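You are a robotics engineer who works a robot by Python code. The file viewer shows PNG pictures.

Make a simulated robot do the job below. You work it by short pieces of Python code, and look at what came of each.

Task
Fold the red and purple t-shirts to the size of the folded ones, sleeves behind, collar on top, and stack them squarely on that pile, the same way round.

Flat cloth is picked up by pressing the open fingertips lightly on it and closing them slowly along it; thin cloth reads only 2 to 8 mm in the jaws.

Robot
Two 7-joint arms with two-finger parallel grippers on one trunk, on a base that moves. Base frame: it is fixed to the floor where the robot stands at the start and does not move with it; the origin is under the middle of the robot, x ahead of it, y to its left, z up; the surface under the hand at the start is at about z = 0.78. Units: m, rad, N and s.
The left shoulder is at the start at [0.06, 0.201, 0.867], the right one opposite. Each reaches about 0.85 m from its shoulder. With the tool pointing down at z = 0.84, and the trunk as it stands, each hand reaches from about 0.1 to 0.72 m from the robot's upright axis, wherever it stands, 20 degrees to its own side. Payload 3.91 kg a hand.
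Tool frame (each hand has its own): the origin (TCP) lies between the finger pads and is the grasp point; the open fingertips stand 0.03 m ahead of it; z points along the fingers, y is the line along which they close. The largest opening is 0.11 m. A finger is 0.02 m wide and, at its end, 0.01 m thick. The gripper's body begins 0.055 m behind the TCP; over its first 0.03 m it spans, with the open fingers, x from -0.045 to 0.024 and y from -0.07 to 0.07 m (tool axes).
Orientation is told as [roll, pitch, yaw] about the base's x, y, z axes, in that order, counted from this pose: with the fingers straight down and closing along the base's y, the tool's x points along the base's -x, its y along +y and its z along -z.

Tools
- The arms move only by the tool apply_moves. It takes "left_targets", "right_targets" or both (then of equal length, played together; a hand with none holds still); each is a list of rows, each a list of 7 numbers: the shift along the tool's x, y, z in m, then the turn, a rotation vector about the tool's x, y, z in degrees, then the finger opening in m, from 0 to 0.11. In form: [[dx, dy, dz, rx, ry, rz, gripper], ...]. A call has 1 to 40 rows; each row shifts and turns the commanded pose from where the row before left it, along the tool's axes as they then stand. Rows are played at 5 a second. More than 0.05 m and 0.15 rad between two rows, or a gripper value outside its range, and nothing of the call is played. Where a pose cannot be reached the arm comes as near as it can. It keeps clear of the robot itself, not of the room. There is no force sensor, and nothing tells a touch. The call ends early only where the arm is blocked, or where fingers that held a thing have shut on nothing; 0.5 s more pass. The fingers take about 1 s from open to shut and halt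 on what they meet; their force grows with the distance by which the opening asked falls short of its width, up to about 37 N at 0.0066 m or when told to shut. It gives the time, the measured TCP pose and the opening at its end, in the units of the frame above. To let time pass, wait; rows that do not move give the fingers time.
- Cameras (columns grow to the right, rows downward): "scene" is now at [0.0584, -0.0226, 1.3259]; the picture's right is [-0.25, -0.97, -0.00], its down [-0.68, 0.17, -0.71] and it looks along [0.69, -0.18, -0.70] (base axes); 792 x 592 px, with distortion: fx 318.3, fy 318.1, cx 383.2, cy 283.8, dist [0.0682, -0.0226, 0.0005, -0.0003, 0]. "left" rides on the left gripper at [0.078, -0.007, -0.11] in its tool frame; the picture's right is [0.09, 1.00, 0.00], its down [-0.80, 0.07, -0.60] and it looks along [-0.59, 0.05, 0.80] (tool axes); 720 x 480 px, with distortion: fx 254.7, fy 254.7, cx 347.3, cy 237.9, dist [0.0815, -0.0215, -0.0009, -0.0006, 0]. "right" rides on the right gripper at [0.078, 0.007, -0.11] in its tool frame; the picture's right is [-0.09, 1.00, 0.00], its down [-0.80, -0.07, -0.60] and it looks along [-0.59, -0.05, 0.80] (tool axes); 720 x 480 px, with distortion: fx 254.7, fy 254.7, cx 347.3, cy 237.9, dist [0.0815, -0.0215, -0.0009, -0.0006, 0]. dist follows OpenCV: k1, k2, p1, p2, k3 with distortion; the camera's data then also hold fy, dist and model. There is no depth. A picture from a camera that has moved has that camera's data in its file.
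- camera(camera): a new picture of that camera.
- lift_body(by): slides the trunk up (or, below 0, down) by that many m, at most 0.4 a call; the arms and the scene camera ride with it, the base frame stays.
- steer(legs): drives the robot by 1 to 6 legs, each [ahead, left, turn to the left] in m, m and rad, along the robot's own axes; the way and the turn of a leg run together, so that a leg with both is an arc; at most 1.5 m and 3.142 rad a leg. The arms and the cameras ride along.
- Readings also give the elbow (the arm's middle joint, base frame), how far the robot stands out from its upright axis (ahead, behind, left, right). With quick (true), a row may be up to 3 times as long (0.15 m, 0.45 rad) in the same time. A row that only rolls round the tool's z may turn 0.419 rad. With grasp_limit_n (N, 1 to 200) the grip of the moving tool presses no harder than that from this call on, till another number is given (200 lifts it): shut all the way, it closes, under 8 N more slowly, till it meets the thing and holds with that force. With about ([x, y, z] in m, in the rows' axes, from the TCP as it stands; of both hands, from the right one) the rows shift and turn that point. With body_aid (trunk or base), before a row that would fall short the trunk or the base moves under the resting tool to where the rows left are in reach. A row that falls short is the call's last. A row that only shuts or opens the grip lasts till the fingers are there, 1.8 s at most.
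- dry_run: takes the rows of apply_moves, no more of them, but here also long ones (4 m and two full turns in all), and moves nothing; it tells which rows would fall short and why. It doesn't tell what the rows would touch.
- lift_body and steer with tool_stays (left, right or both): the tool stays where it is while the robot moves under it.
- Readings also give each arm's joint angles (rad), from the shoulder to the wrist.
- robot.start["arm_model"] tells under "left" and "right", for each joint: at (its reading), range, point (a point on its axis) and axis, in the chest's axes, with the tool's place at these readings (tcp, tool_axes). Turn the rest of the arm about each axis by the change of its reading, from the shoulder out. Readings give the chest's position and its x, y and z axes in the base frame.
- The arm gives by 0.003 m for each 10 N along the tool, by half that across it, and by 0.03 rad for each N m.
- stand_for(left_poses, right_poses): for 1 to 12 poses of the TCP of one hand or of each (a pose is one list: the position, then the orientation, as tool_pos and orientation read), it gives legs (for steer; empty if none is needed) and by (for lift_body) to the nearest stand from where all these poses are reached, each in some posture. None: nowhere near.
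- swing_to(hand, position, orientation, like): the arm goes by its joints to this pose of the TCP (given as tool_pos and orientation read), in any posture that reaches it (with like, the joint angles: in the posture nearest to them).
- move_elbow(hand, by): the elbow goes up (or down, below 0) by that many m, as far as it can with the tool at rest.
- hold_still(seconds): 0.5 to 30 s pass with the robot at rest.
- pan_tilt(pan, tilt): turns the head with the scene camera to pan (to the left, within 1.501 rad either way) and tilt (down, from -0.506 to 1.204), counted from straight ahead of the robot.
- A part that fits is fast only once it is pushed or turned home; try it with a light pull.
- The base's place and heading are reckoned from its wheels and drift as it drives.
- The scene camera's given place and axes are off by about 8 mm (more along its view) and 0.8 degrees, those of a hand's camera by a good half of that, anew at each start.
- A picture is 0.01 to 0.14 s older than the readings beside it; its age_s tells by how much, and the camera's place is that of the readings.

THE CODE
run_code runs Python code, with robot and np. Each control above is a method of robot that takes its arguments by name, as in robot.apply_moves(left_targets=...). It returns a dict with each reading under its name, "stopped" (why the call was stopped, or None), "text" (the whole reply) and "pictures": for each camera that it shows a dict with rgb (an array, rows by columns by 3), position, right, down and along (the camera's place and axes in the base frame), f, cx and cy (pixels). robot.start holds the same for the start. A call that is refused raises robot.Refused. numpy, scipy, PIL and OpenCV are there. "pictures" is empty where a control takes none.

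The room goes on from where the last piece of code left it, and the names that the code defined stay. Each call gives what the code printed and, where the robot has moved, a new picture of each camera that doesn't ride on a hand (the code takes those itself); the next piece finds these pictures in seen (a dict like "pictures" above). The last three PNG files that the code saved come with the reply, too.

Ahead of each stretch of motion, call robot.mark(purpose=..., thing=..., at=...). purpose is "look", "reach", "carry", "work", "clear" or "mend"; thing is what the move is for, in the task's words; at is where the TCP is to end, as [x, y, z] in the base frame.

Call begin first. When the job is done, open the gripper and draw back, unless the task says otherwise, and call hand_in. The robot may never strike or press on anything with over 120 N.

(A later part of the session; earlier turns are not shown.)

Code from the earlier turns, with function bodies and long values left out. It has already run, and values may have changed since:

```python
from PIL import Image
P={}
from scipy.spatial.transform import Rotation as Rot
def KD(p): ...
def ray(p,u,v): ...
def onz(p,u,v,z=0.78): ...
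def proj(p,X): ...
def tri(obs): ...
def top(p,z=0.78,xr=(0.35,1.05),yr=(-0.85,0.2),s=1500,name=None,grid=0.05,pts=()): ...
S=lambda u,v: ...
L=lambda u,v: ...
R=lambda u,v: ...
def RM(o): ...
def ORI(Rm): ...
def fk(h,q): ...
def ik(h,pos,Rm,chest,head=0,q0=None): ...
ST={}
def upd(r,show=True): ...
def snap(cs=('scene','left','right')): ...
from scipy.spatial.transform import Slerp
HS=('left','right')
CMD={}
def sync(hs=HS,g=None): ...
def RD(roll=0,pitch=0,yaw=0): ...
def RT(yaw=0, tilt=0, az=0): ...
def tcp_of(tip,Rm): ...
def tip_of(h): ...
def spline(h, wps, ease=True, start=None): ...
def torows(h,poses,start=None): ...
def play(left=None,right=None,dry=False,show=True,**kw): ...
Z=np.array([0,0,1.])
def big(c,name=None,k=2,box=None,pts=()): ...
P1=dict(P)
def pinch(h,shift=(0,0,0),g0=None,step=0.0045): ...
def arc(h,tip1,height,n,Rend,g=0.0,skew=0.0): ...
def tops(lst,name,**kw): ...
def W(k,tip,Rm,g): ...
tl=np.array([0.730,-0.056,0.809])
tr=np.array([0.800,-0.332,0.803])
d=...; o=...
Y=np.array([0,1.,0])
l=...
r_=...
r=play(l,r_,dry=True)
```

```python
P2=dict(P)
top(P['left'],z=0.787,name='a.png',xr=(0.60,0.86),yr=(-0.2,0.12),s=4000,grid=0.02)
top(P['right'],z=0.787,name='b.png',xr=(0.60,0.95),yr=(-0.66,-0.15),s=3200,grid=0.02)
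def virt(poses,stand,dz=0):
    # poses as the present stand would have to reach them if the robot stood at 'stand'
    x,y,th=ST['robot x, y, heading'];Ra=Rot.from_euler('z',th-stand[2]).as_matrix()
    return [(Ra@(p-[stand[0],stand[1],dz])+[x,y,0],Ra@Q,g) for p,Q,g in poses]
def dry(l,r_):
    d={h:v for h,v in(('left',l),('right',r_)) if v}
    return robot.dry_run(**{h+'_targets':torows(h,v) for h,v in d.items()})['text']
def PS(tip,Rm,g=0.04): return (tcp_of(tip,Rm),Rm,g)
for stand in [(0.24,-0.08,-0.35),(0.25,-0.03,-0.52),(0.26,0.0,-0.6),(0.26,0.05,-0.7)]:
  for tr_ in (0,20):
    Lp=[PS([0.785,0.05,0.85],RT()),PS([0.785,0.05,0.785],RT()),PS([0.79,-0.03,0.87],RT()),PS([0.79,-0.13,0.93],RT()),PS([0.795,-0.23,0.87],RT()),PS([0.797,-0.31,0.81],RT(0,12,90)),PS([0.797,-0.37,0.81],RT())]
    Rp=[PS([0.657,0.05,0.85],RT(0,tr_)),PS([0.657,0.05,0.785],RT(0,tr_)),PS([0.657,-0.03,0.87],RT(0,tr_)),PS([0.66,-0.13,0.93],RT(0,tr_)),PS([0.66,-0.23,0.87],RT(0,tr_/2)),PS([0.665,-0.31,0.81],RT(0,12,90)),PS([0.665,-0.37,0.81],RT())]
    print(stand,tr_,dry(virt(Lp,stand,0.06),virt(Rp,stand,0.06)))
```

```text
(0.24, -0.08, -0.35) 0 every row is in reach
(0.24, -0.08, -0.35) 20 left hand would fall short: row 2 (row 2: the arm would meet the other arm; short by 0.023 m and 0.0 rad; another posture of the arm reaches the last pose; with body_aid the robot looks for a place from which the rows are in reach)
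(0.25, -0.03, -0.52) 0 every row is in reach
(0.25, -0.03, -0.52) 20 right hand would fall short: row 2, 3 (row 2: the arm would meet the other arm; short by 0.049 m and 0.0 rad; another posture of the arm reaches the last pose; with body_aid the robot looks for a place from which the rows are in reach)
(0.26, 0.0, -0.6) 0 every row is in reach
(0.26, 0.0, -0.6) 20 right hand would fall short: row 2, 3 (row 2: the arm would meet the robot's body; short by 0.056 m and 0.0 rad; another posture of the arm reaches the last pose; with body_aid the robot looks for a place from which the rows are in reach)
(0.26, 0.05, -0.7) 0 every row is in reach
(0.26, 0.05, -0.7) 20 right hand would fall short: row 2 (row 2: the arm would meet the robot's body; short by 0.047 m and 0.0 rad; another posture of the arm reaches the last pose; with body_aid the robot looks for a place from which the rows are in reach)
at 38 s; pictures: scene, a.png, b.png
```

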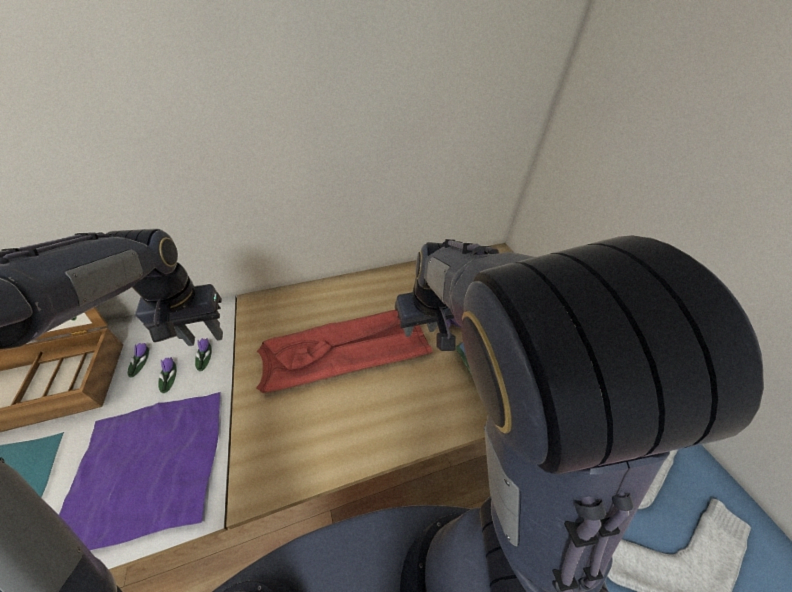

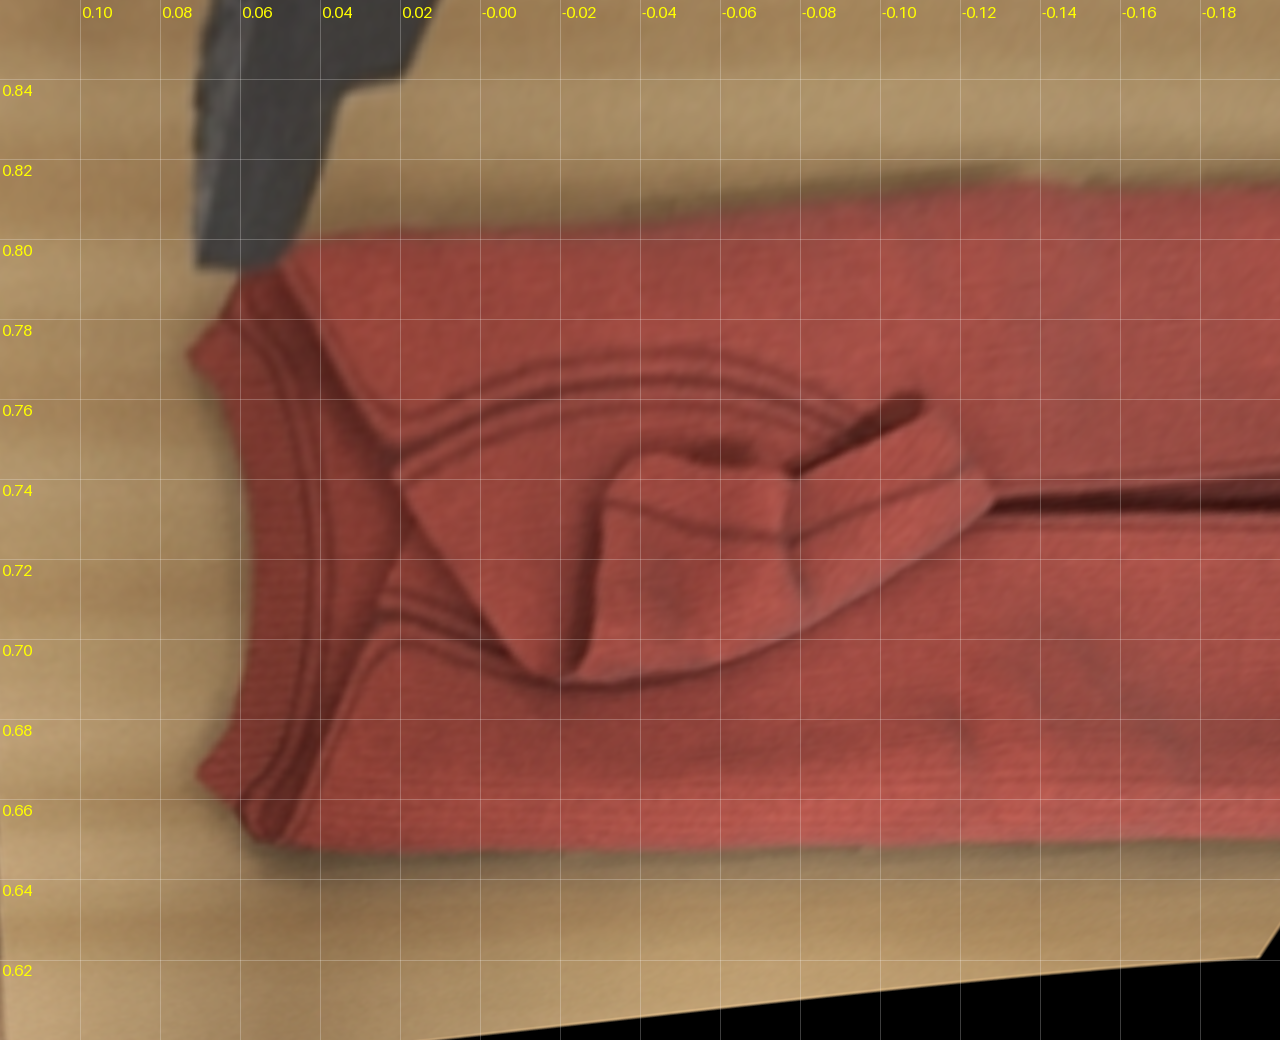

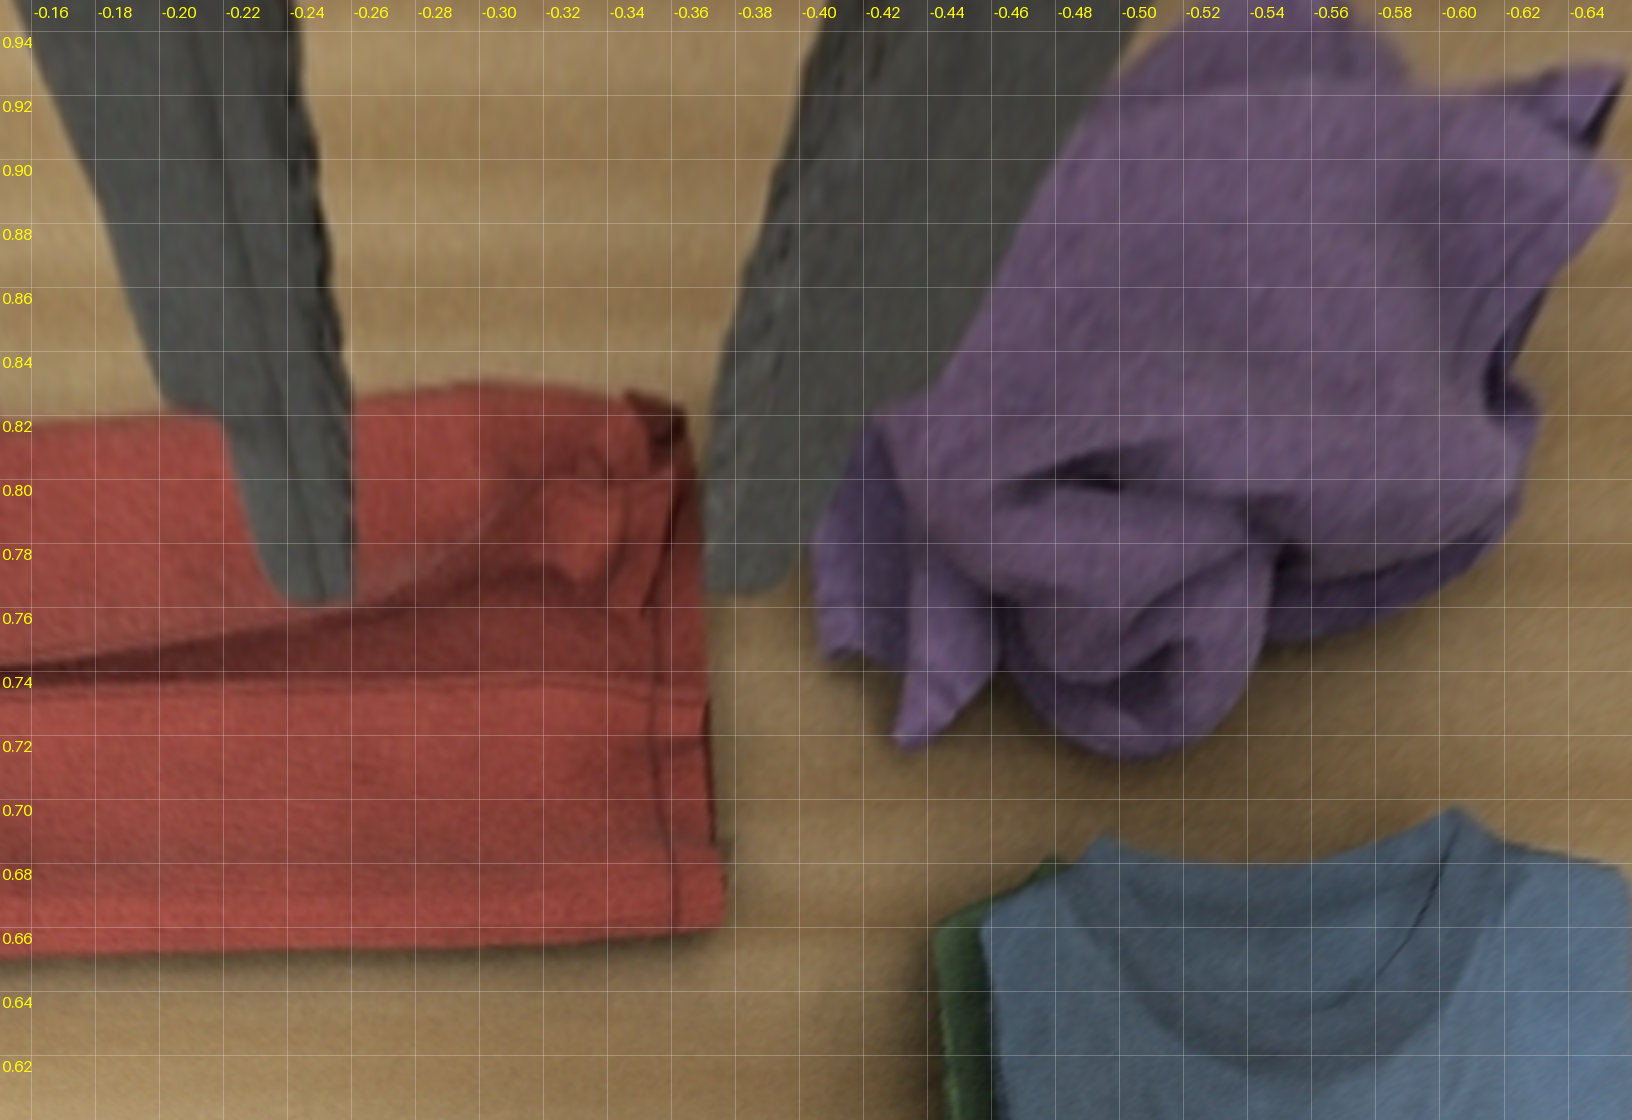

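```python
def goto(x,y,th,**kw):
    x0,y0,t0=ST['robot x, y, heading'];d=np.array([x-x0,y-y0]);dt=th-t0
    # arc leg: constant body-frame velocity
    c,s=np.cos(t0),np.sin(t0);b=np.array([c*d[0]+s*d[1],-s*d[0]+c*d[1]])
    if abs(dt)>1e-3:
        A=np.array([[np.sin(dt),-(1-np.cos(dt))],[1-np.cos(dt),np.sin(dt)]])/dt;b=np.linalg.solve(A,b)
    r=upd(robot.steer(legs=[[float(b[0]),float(b[1]),float(dt)]],**kw));sync();return r
robot.mark(purpose='reach',thing='shoulders of the red t-shirt',at=[0.785,0.04,0.85])
upd(robot.lift_body(by=0.06,tool_stays='both'),False)
r=goto(0.25,-0.04,-0.5,tool_stays='both')
print(r['text'])
snap(['scene']);top(P['scene'],z=0.787,name='top_scene.png',xr=(0.55,1.02),yr=(-0.45,0.15),s=2400,grid=0.025)
```

```text
t 44.5 stopped: None
  left [0.6782, 0.1198, 1.0] [-0.3 -5.  -0.2] gap 0.0403 q [-0.18  0.   -0.59  2.26 -0.5   0.71  0.43] elb [0.454, 0.207, 1.424]
  right [0.5912, -0.2991, 0.9997] [ -0.1 -14.8  -0.1] gap 0.0403 q [-1.1   0.68 -0.88  2.01  0.42  0.55 -0.52] elb [0.331, -0.217, 1.418]
  base [0.2472, -0.0427, -0.497] chest [0.2496, -0.0416, 1.1063]
time_s: 44.5
left_tool_pos: [0.6782, 0.1198, 1.0]
left_orientation: [-0.005, -0.087, -0.004]
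left_finger_gap: 0.0403
left_joint angles: [-0.185, 0.003, -0.593, 2.255, -0.501, 0.709, 0.429]
left_elbow: [0.454, 0.207, 1.424]
right_tool_pos: [0.5912, -0.2991, 0.9997]
right_orientation: [-0.002, -0.258, -0.002]
right_finger_gap: 0.0403
right_joint angles: [-1.096, 0.681, -0.883, 2.009, 0.424, 0.553, -0.515]
right_elbow: [0.331, -0.217, 1.418]
trunk travel left (down, up): [-0.551, 0.039]
robot x, y, heading: [0.2472, -0.0427, -0.497]
stands out: [0.46, 0.29, 0.41, 0.29]
chest position: [0.2496, -0.0416, 1.1063]
chest axes: [[0.8773, -0.4799, -0.0012], [0.4799, 0.8773, -0.0008], [0.0015, 0.0001, 1.0]]
head pan, tilt: [-0.25, 0.775]
at 44 s; pictures: scene, top_scene.png
```

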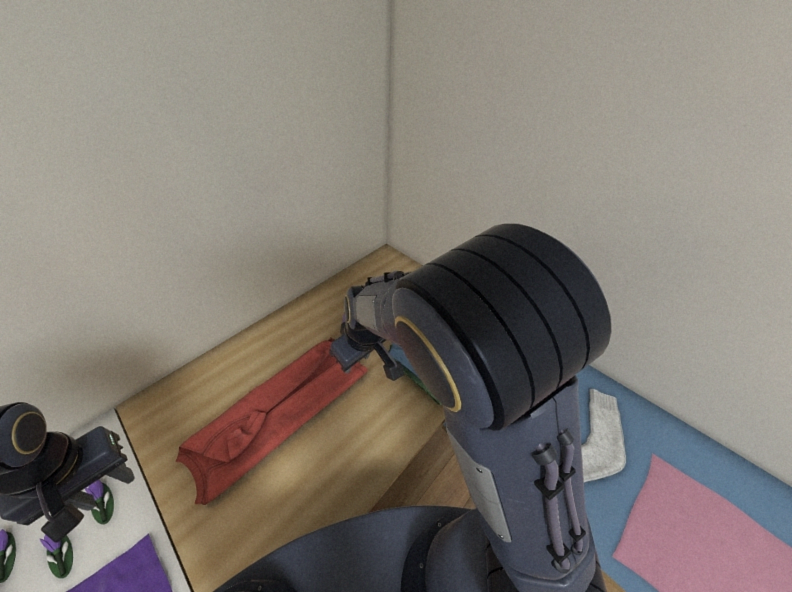

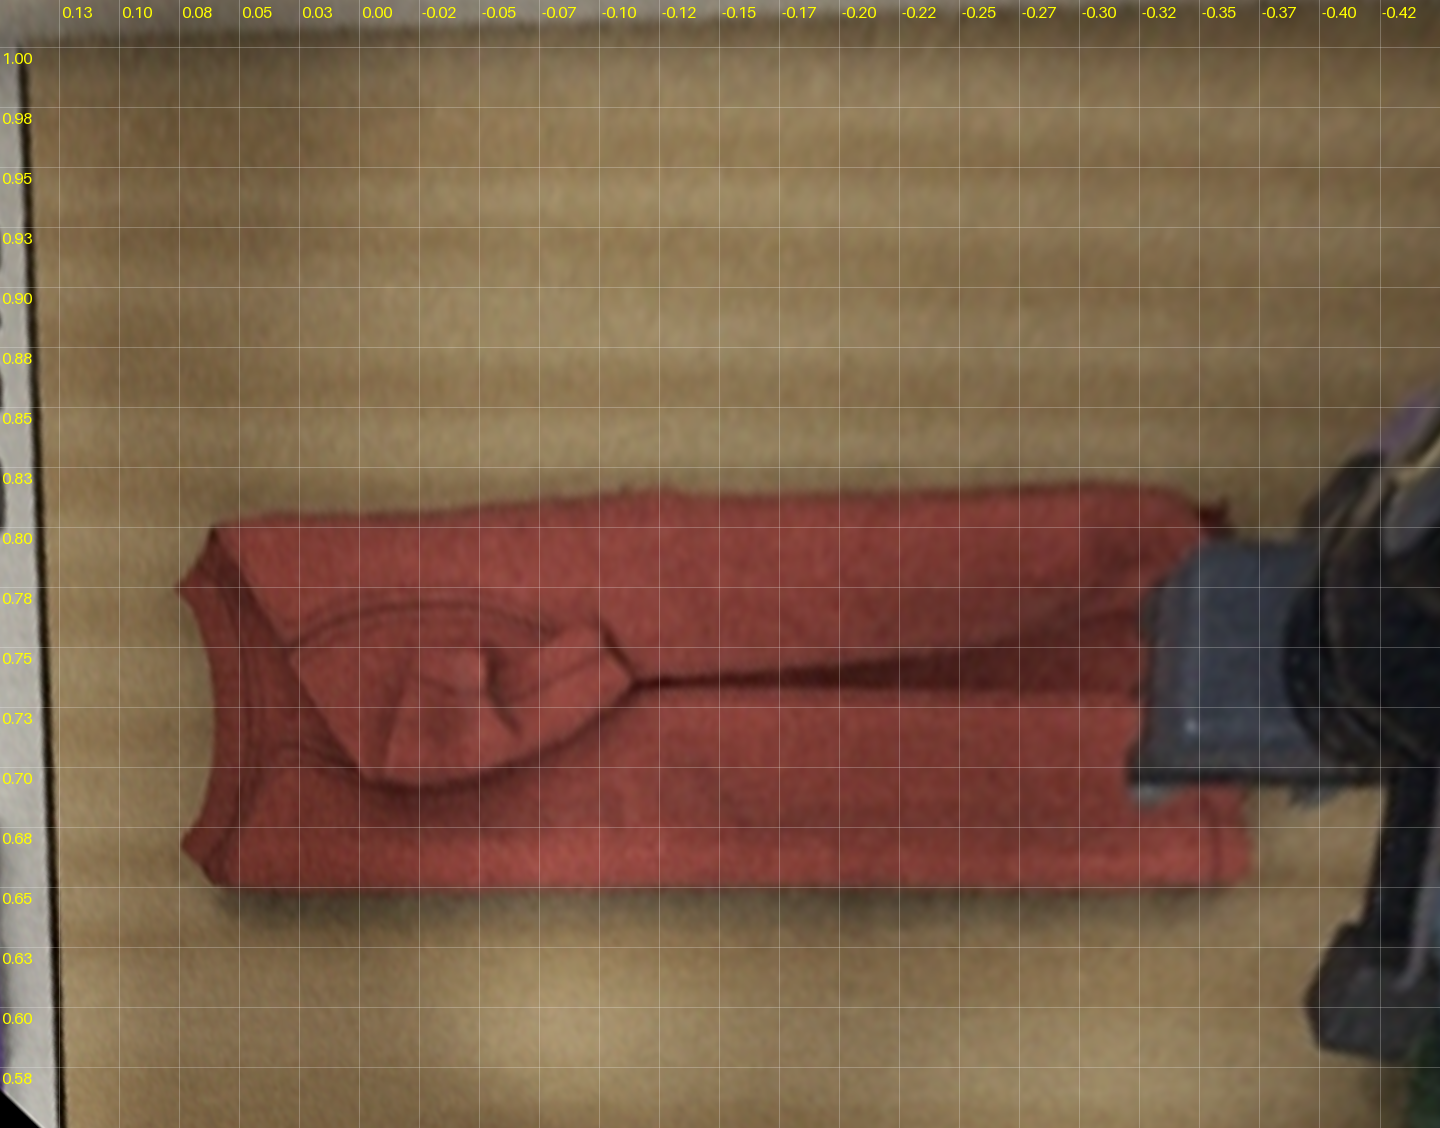

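```python
gl=np.array([0.787,0.040,0]);gr=np.array([0.661,0.040,0])
RL3=RT(-179);RR3=RT(1)
l=spline('left',[W(11,[0.76,0.10,0.93],RT(-90,2),0.04),W(22,gl+Z*0.825,RL3,0.04)])
r_=spline('right',[W(11,[0.62,-0.10,0.93],RT(0,5),0.04),W(22,gr+Z*0.825,RR3,0.04)])
r=play(l,r_,dry=True)
Lp=l[3::4]+[l[-1],PS(gl+Z*0.785,RL3),PS([0.79,-0.03,0.87],RL3),PS([0.79,-0.14,0.93],RL3),PS([0.795,-0.24,0.87],RT(-179,10,90)),PS([0.797,-0.31,0.81],RT(-179,20,90)),PS([0.797,-0.37,0.81],RL3)]
Rp=r_[3::4]+[r_[-1],PS(gr+Z*0.785,RR3),PS([0.662,-0.03,0.87],RR3),PS([0.663,-0.14,0.93],RR3),PS([0.666,-0.24,0.87],RT(1,10,90)),PS([0.67,-0.31,0.81],RT(1,20,90)),PS([0.67,-0.37,0.81],RR3)]
print(dry(Lp,Rp))
```

```text
left rows 22 max step 0.0143 turn 0.142
right rows 22 max step 0.0207 turn 0.016
every row is in reach
every row is in reach
at 44 s; pictures: scene
```

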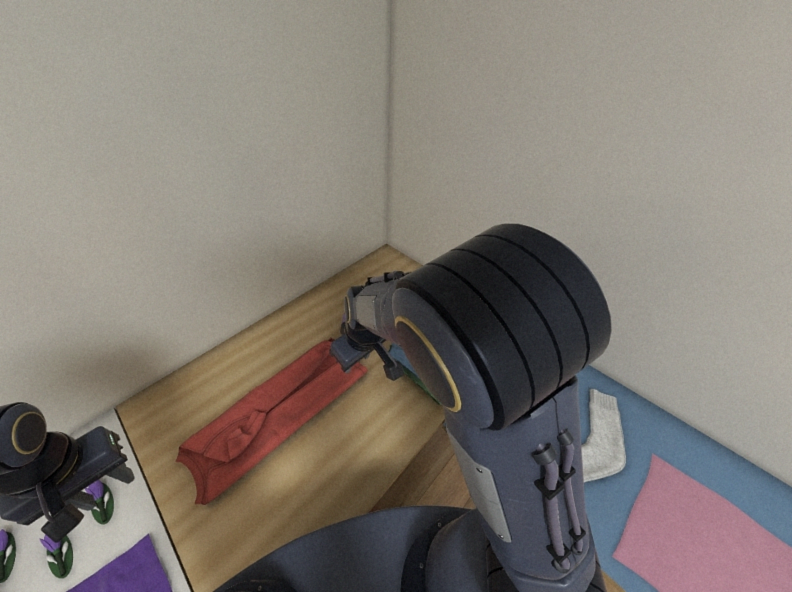

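```python
r_=spline('right',[W(15,[0.61,-0.10,0.92],RT(0,5),0.04),W(25,gr+Z*0.825,RR3,0.04)])
robot.mark(purpose='reach',thing='shoulders of the red t-shirt',at=list(l[-1][0]))
play(l,r_)
snap();big('left',pts=[gl+Z*0.788+Y*s for s in(-.02,.02)]);big('right',pts=[gr+Z*0.788+Y*s for s in(-.02,.02)])
```

```text
t 50.5 stopped: None
  left [0.7875, 0.0408, 0.8552] [   0.1   -0.1 -178.8] gap 0.0403 q [ 0.34  0.7  -0.02  1.83 -0.62  0.57 -2.45] elb [0.653, 0.145, 1.324]
  right [0.6605, 0.0396, 0.8551] [ 0.  -0.2  1. ] gap 0.0403 q [-1.36  1.5  -0.62  1.19  0.62  0.95  0.2 ] elb [0.409, -0.016, 1.242]
  base [0.2472, -0.0427, -0.497] chest [0.2504, -0.0409, 1.1063]
  err mm {'left': array([0.5, 0.8, 0.2]), 'right': array([-0.5, -0.4,  0.1])}
at 51 s; pictures: scene, left.png, right.png
```

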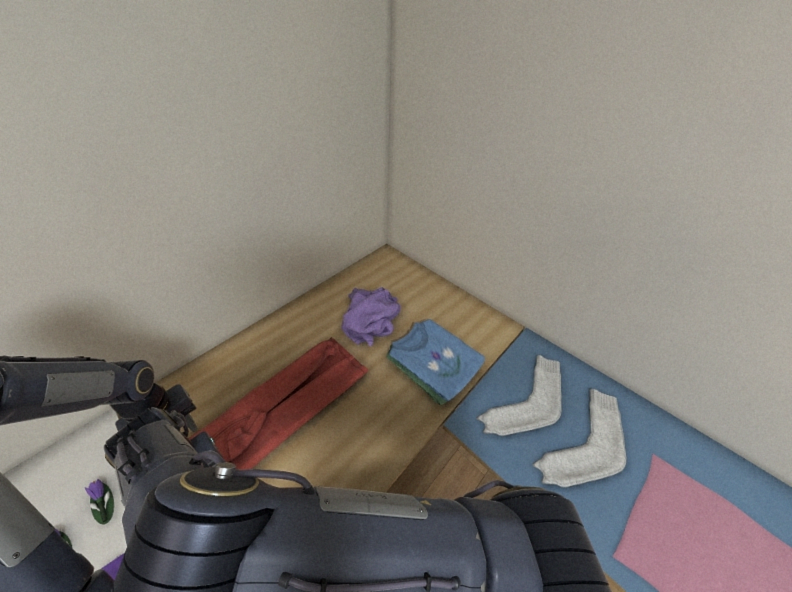

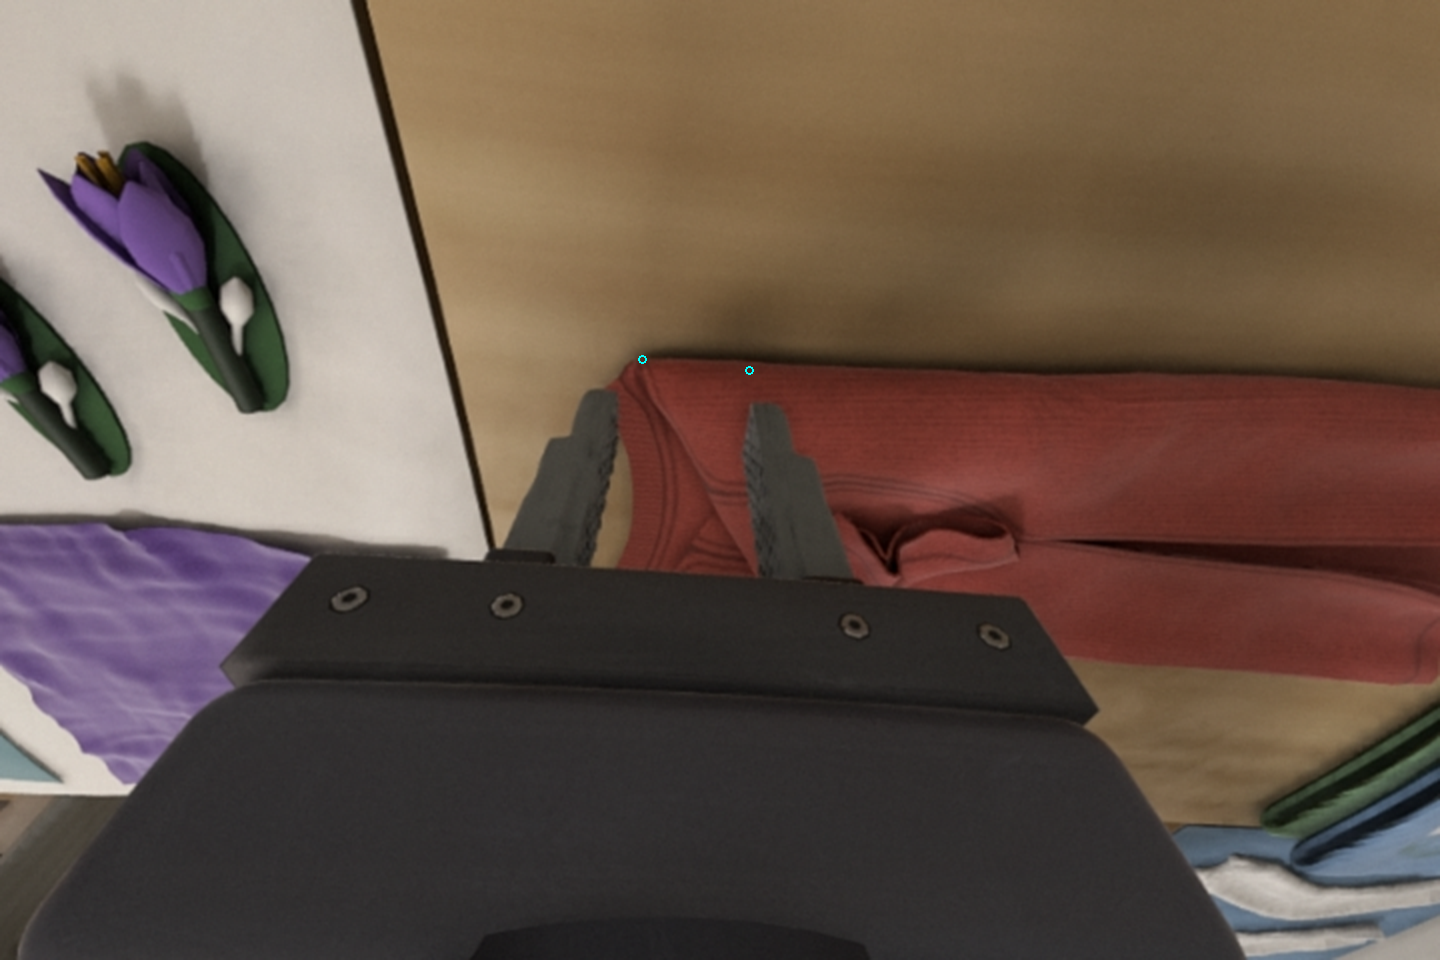

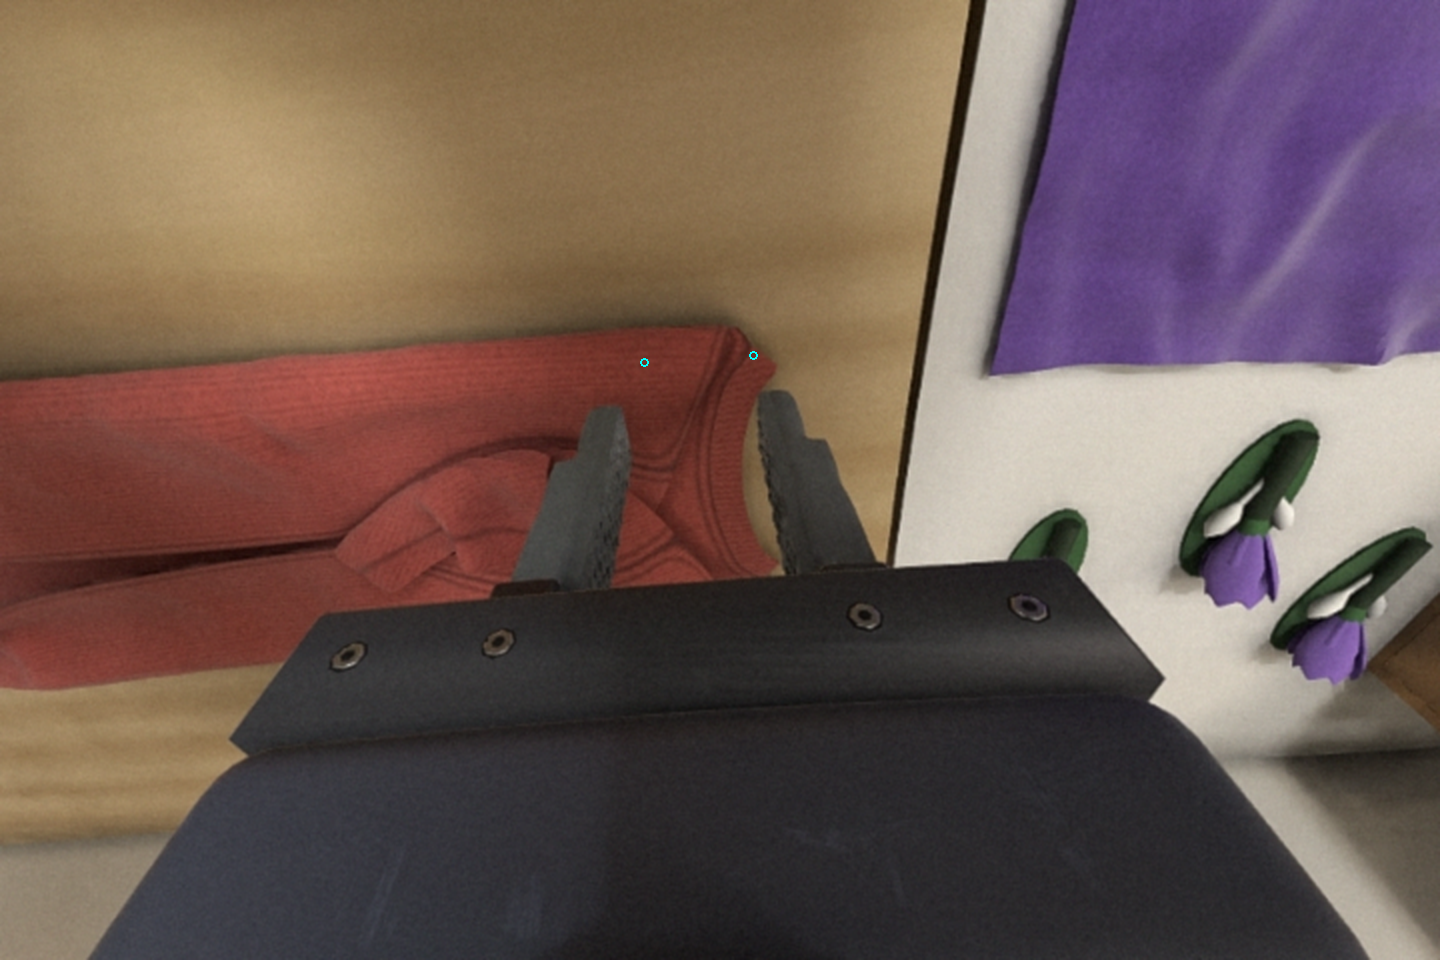

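```python
ims=[]
for h in HS:
    p=np.array(ST[h+'_tool_pos']);Rm=RM(ST[h+'_orientation']);g=ST[h+'_finger_gap']/2
    pts=[p+Rm@np.array([x,s*(g+w),0.03]) for x in(0.01,) for s in(-1,1) for w in (0,0.01)]
    print(h,proj(P[h],np.array(pts)))
    ims.append(big(h,name='a.png' if h=='left' else 'b.png',k=8,box=(270,160,420,260),pts=pts))
P3=dict(P)
top(P['scene'],z=0.80,name='top_scene.png',xr=(0.40,0.95),yr=(-0.70,-0.25),s=2400,grid=0.025)
```

```text
left [[314.5433 189.324 ]
 [297.5906 187.8563]
 [381.2662 194.7756]
 [397.5999 196.0305]]
right [[313.5969 191.2907]
 [297.1104 192.5265]
 [380.8501 185.8954]
 [397.9155 184.4365]]
at 51 s; pictures: a.png, b.png, top_scene.png
```

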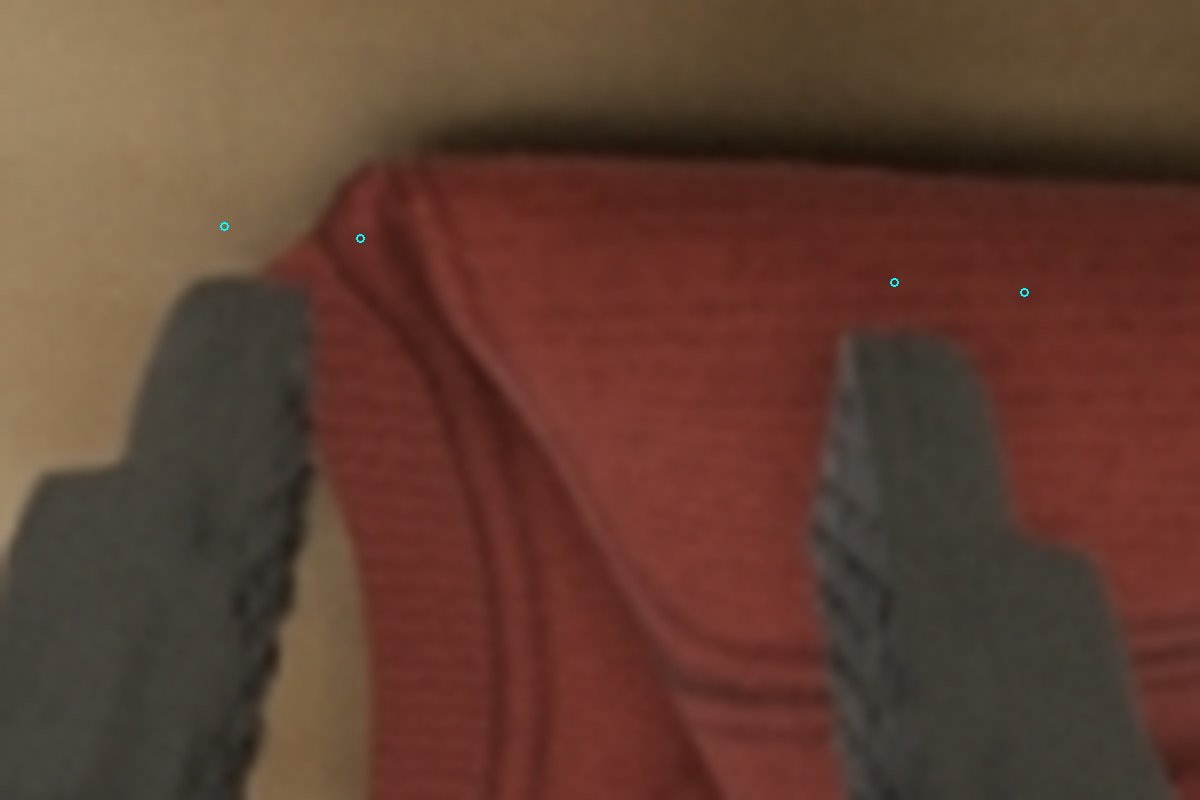

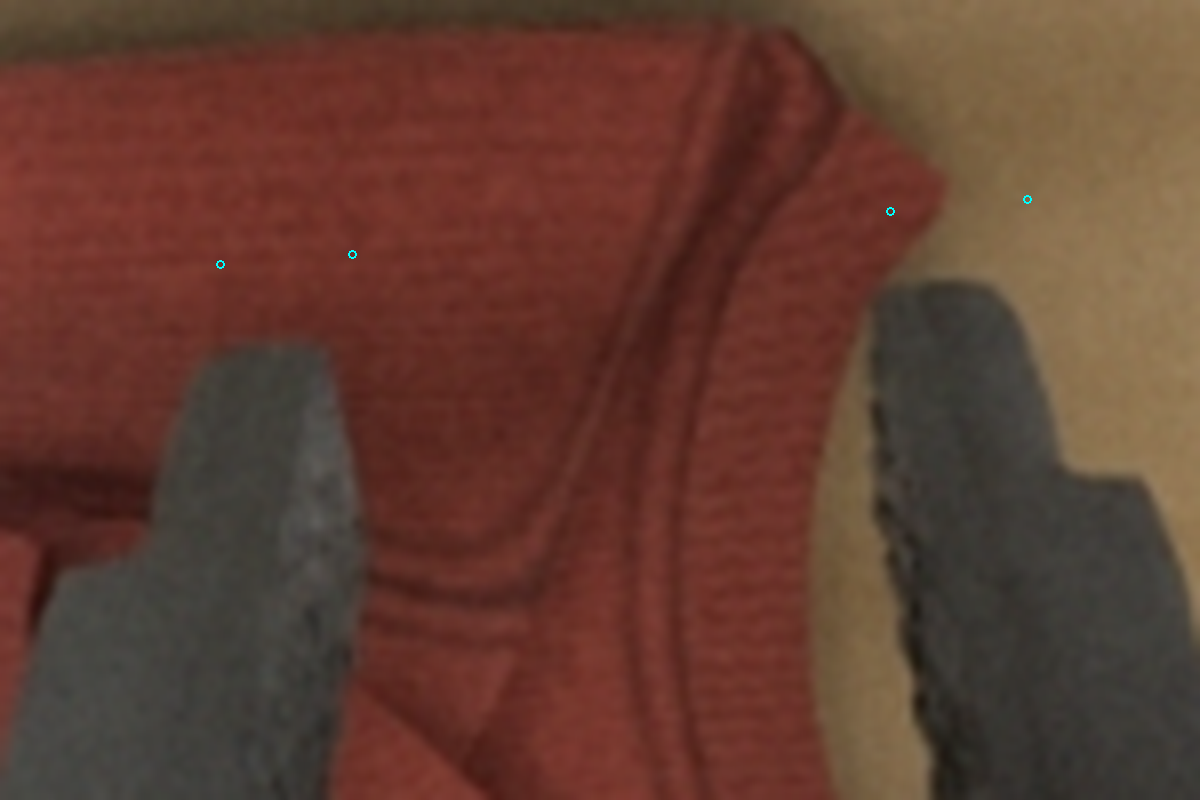

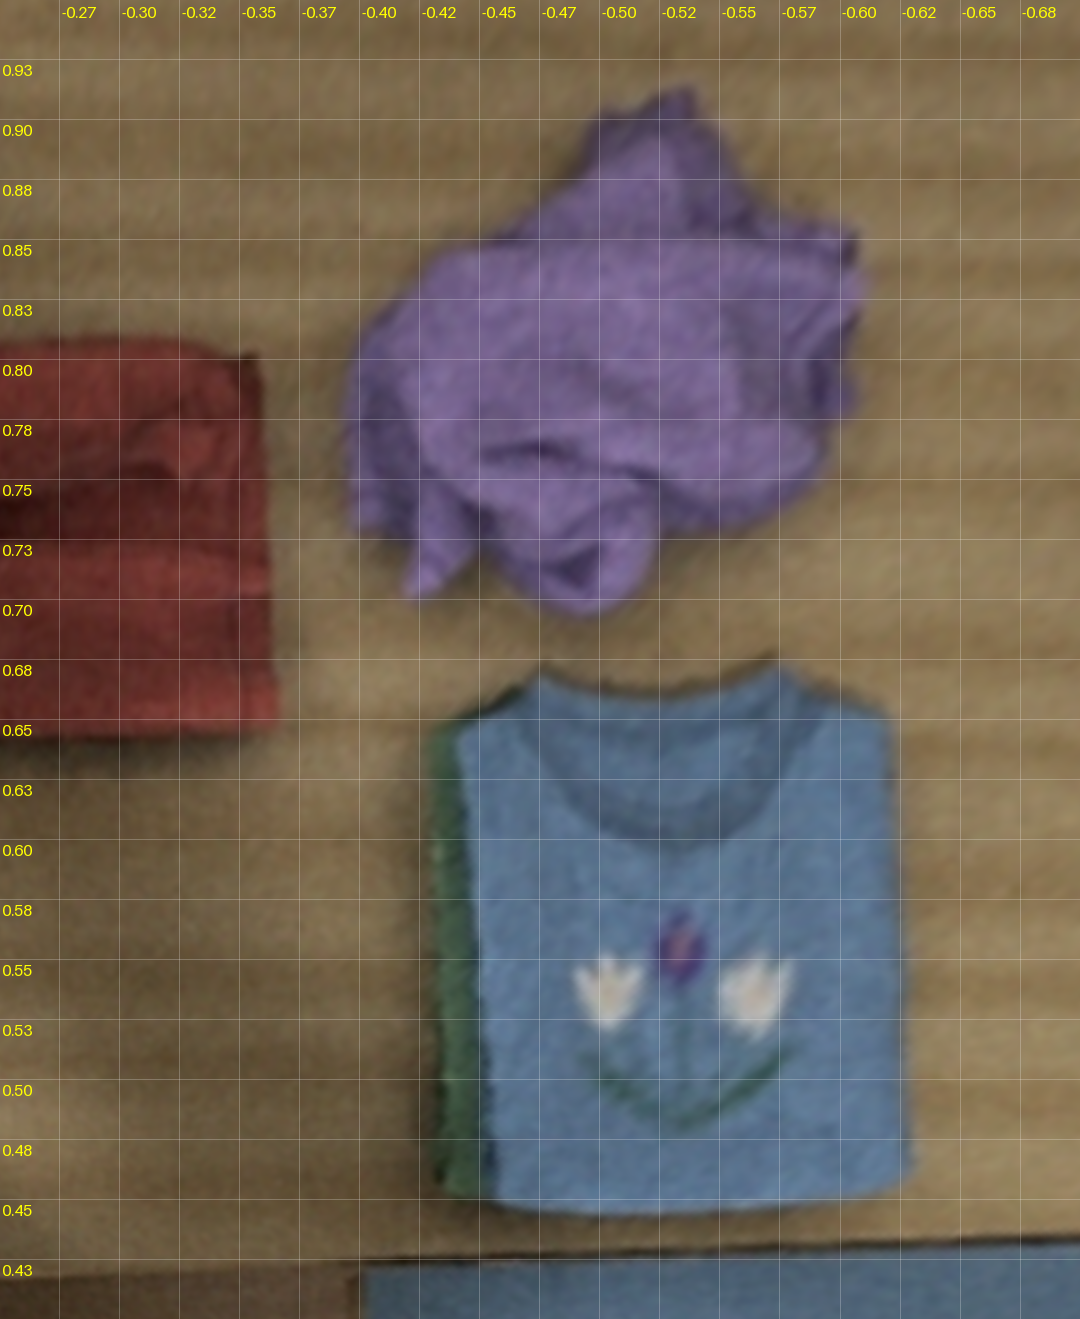

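```python
COR={'left':(0.0025,0.002,-2.1,1.5),'right':(0.001,0.003,-1.0,2.0)}
def snap(cs=('scene','left','right')):
    for c in cs:
        p=dict(robot.camera(camera=c)['pictures'][c])
        if c in COR:
            a,b,du,dv=COR[c];p['position']=np.array(p['position'])+a*np.array(p['right'])-b*np.array(p['down']);p['cx']+=du;p['cy']+=dv
        P[c]=p
gl=np.array([0.781,0.040,0]);gr=np.array([0.659,0.041,0])
l=spline('left',[W(3,gl+Z*0.792,RL3,0.04),W(5,gl+Z*0.7805,RL3,0.04)])
r_=spline('right',[W(3,gr+Z*0.792,RR3,0.04),W(5,gr+Z*0.7805,RR3,0.04)])
play(l,r_)
ok=all(ST[h+'_tool_pos'][2]-CMD[h][0][2]>0.0015 for h in HS)
if ok:
    robot.mark(purpose='work',thing='pinch the shoulders of the red t-shirt',at=list(CMD['left'][0]))
    play(pinch('left',-Y*0.013),pinch('right',-Y*0.013))
snap();big('left',k=4,box=(220,100,470,320));big('right',k=4,box=(220,100,470,320));top(P['scene'],z=0.787,name='top_scene.png',xr=(0.55,1.02),yr=(-0.45,0.15),s=2400,grid=0.025)
```

```text
t 51.8 stopped: None
  left [0.7812, 0.0404, 0.814] [   0.4    0.1 -178.8] gap 0.0403 q [ 0.34  0.81 -0.06  1.83 -0.66  0.46 -2.41] elb [0.674, 0.133, 1.299]
  right [0.6587, 0.0406, 0.8142] [-0.2 -0.4  1.1] gap 0.0403 q [-1.34  1.58 -0.59  1.17  0.63  0.88  0.2 ] elb [0.42, -0.012, 1.217]
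  base [0.2472, -0.0427, -0.497] chest [0.2494, -0.0411, 1.1068]
  err mm {'left': array([0.2, 0.4, 3.5]), 'right': array([-0.3, -0.4,  3.7])}
t 53.9 stopped: None
  left [0.7817, 0.0279, 0.814] [   0.2    0.1 -178.8] gap 0.0042 q [ 0.31  0.82 -0.06  1.82 -0.66  0.47 -2.38] elb [0.675, 0.124, 1.298]
  right [0.6591, 0.0293, 0.8143] [ 0.1 -0.5  1.3] gap 0.0034 q [-1.33  1.56 -0.58  1.2   0.62  0.85  0.17] elb [0.423, -0.0171, 1.223]
  base [0.2472, -0.0426, -0.497] chest [0.2495, -0.0407, 1.1064]
  err mm {'left': array([0.7, 0.9, 3.5]), 'right': array([0.1, 1.3, 3.8])}
at 54 s; pictures: scene, left.png, right.png, top_scene.png
```

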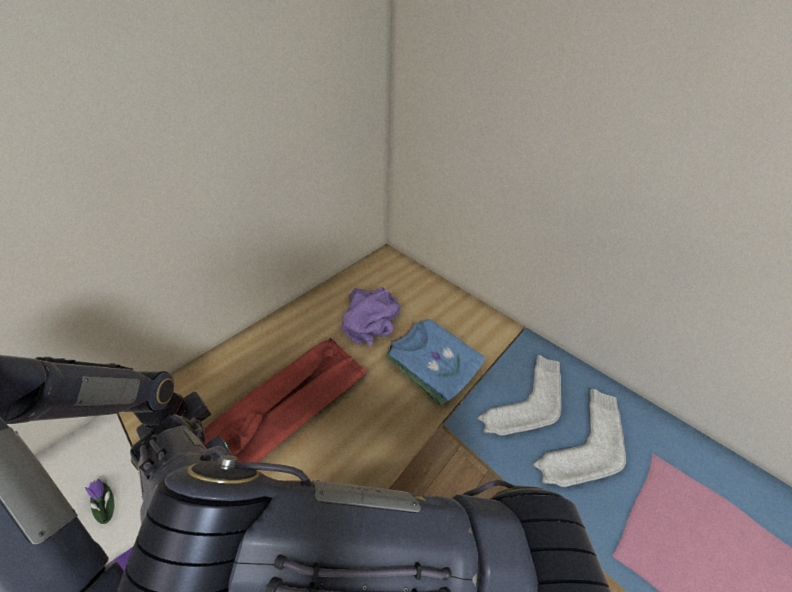

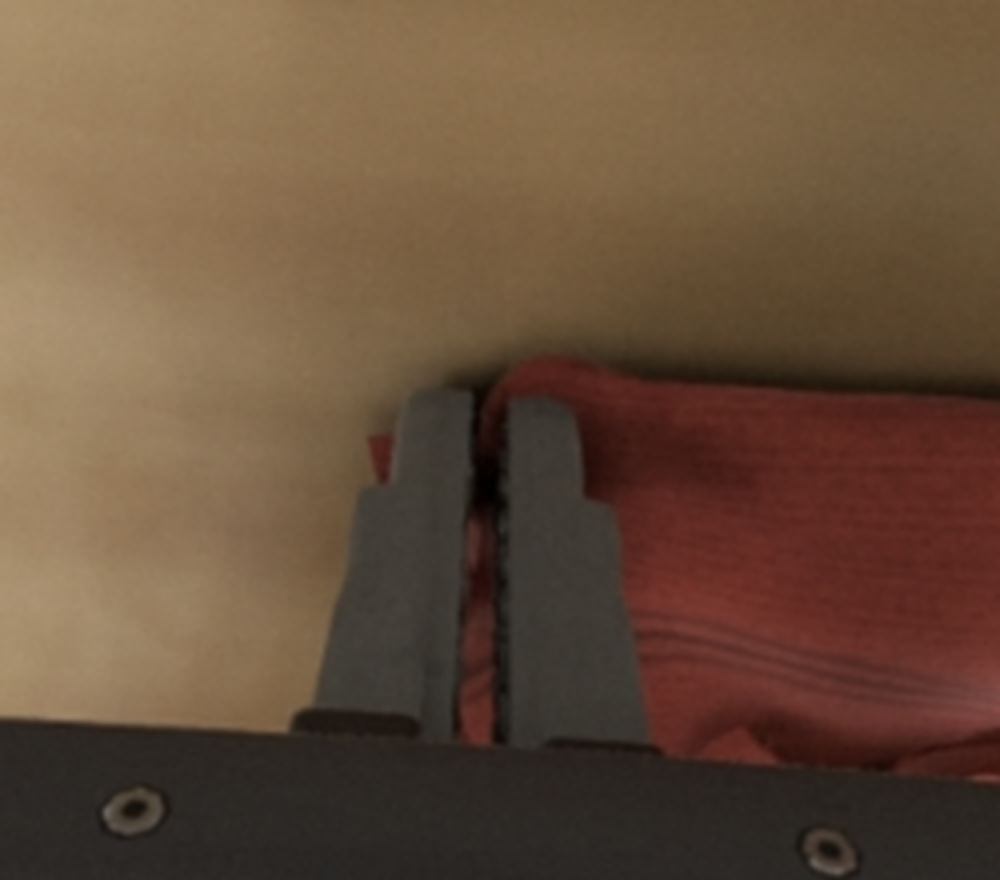

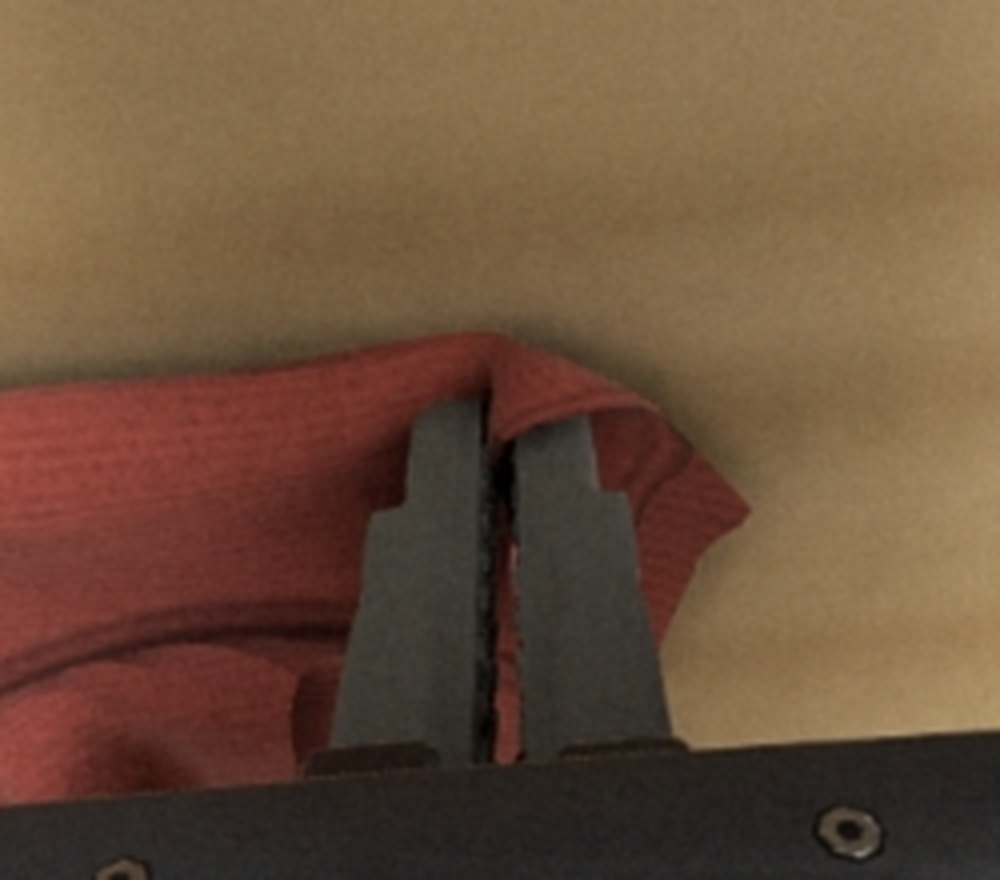

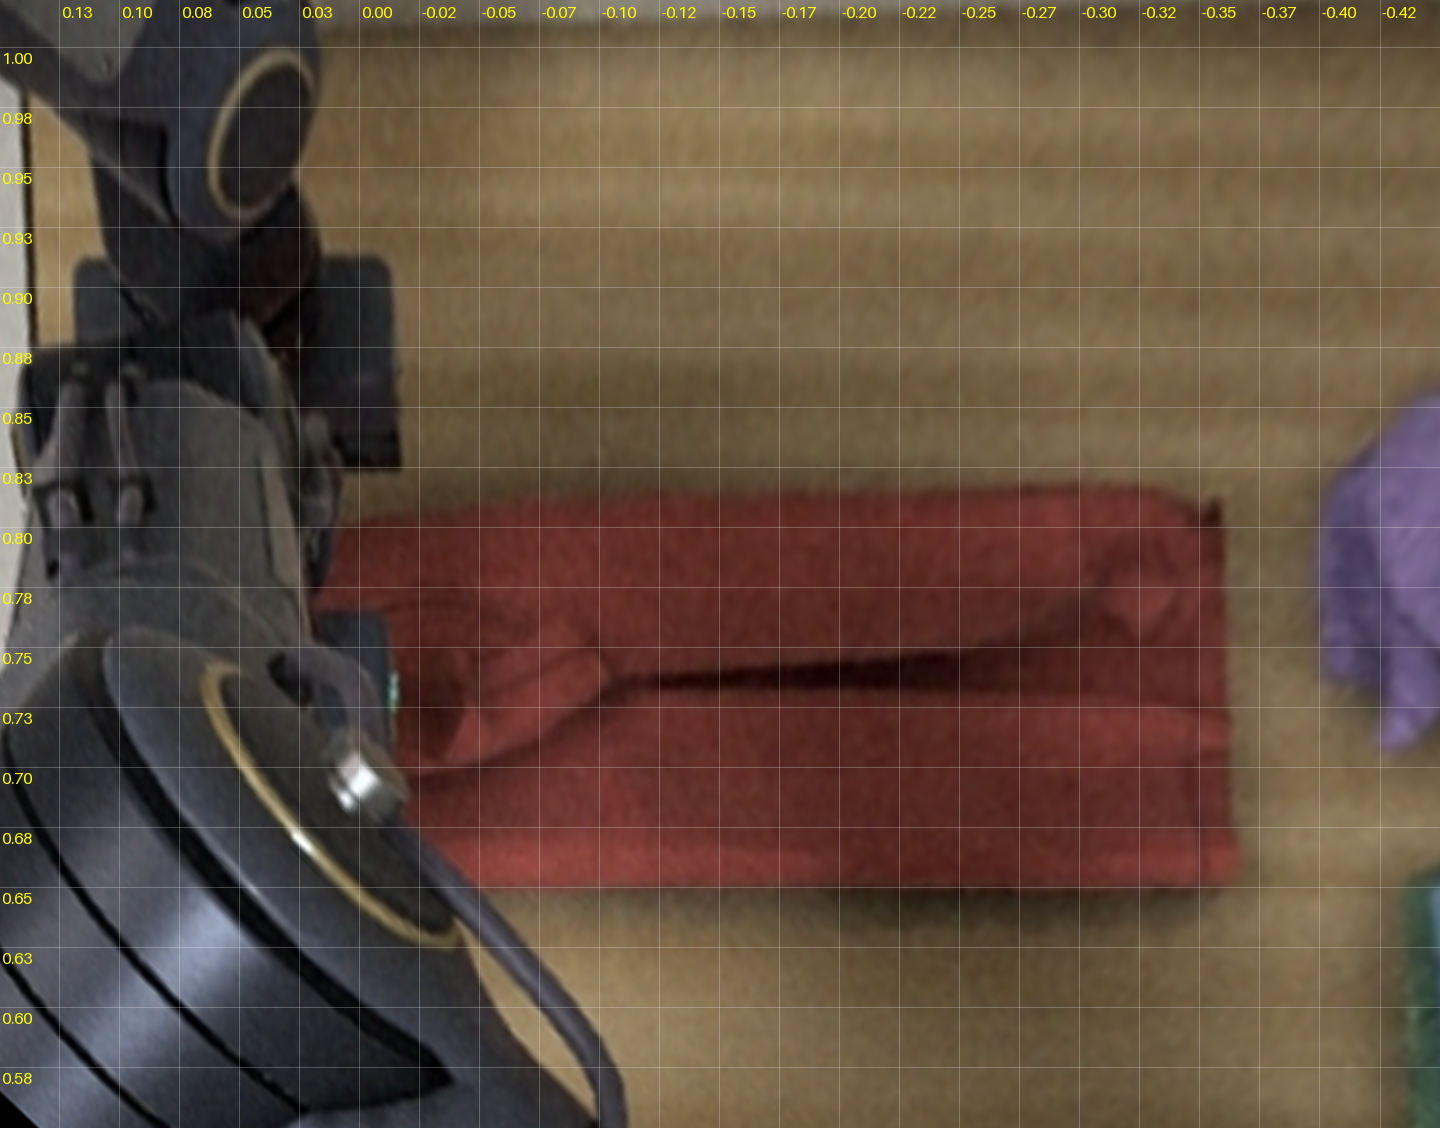

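```python
def arc2(h,tip1,height,n,Rend,g=0.0,pw=1.25):
    p,Rm,_=CMD[h];tip0=p+0.03*Rm[:,2];tip1=np.array(tip1);out=[]
    sl=Slerp([0,1],Rot.from_matrix([Rm,Rend]))
    for i in range(1,n+1):
        s=i/n;f=0.45*s+0.55*(3*s*s-2*s**3)
        tip=tip0+(tip1-tip0)*f+Z*height*max(np.sin(np.pi*f),0)**0.8
        Q=sl(s).as_matrix();out.append((tcp_of(tip,Q),Q,g))
    return out
tl=np.array([0.790,-0.303,0.812]);tr=np.array([0.668,-0.303,0.812])
l=arc2('left',tl,0.135,28,RT(-179,20,90));r_=arc2('right',tr,0.135,28,RT(1,20,90))
r=play(l,r_,dry=True)
if 'every row is in reach' in r['text']:
    robot.mark(purpose='work',thing='fold the red t-shirt in half',at=list(l[-1][0]))
    play(l[:15],r_[:15])
    snap();big('left');big('right')
```

```text
left rows 28 max step 0.0182 turn 0.012
right rows 28 max step 0.0183 turn 0.012
every row is in reach
t 57.5 stopped: None
  left [0.7866, -0.1585, 0.9615] [ -10.6    0.2 -178.9] gap 0.0042 q [-0.18  0.84  0.03  1.42 -0.56  1.15 -2.11] elb [0.632, 0.019, 1.333]
  right [0.663, -0.1589, 0.961] [10.6 -0.2  1.1] gap 0.003 q [-1.04  1.03 -0.66  1.56  0.57  0.95 -0.29] elb [0.416, -0.162, 1.355]
  base [0.2472, -0.0427, -0.497] chest [0.2505, -0.0425, 1.1061]
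  err mm {'left': array([0.7, 0.1, 0.4]), 'right': array([-0.9, -0.8, -0.1])}
at 58 s; pictures: scene, left.png, right.png
```

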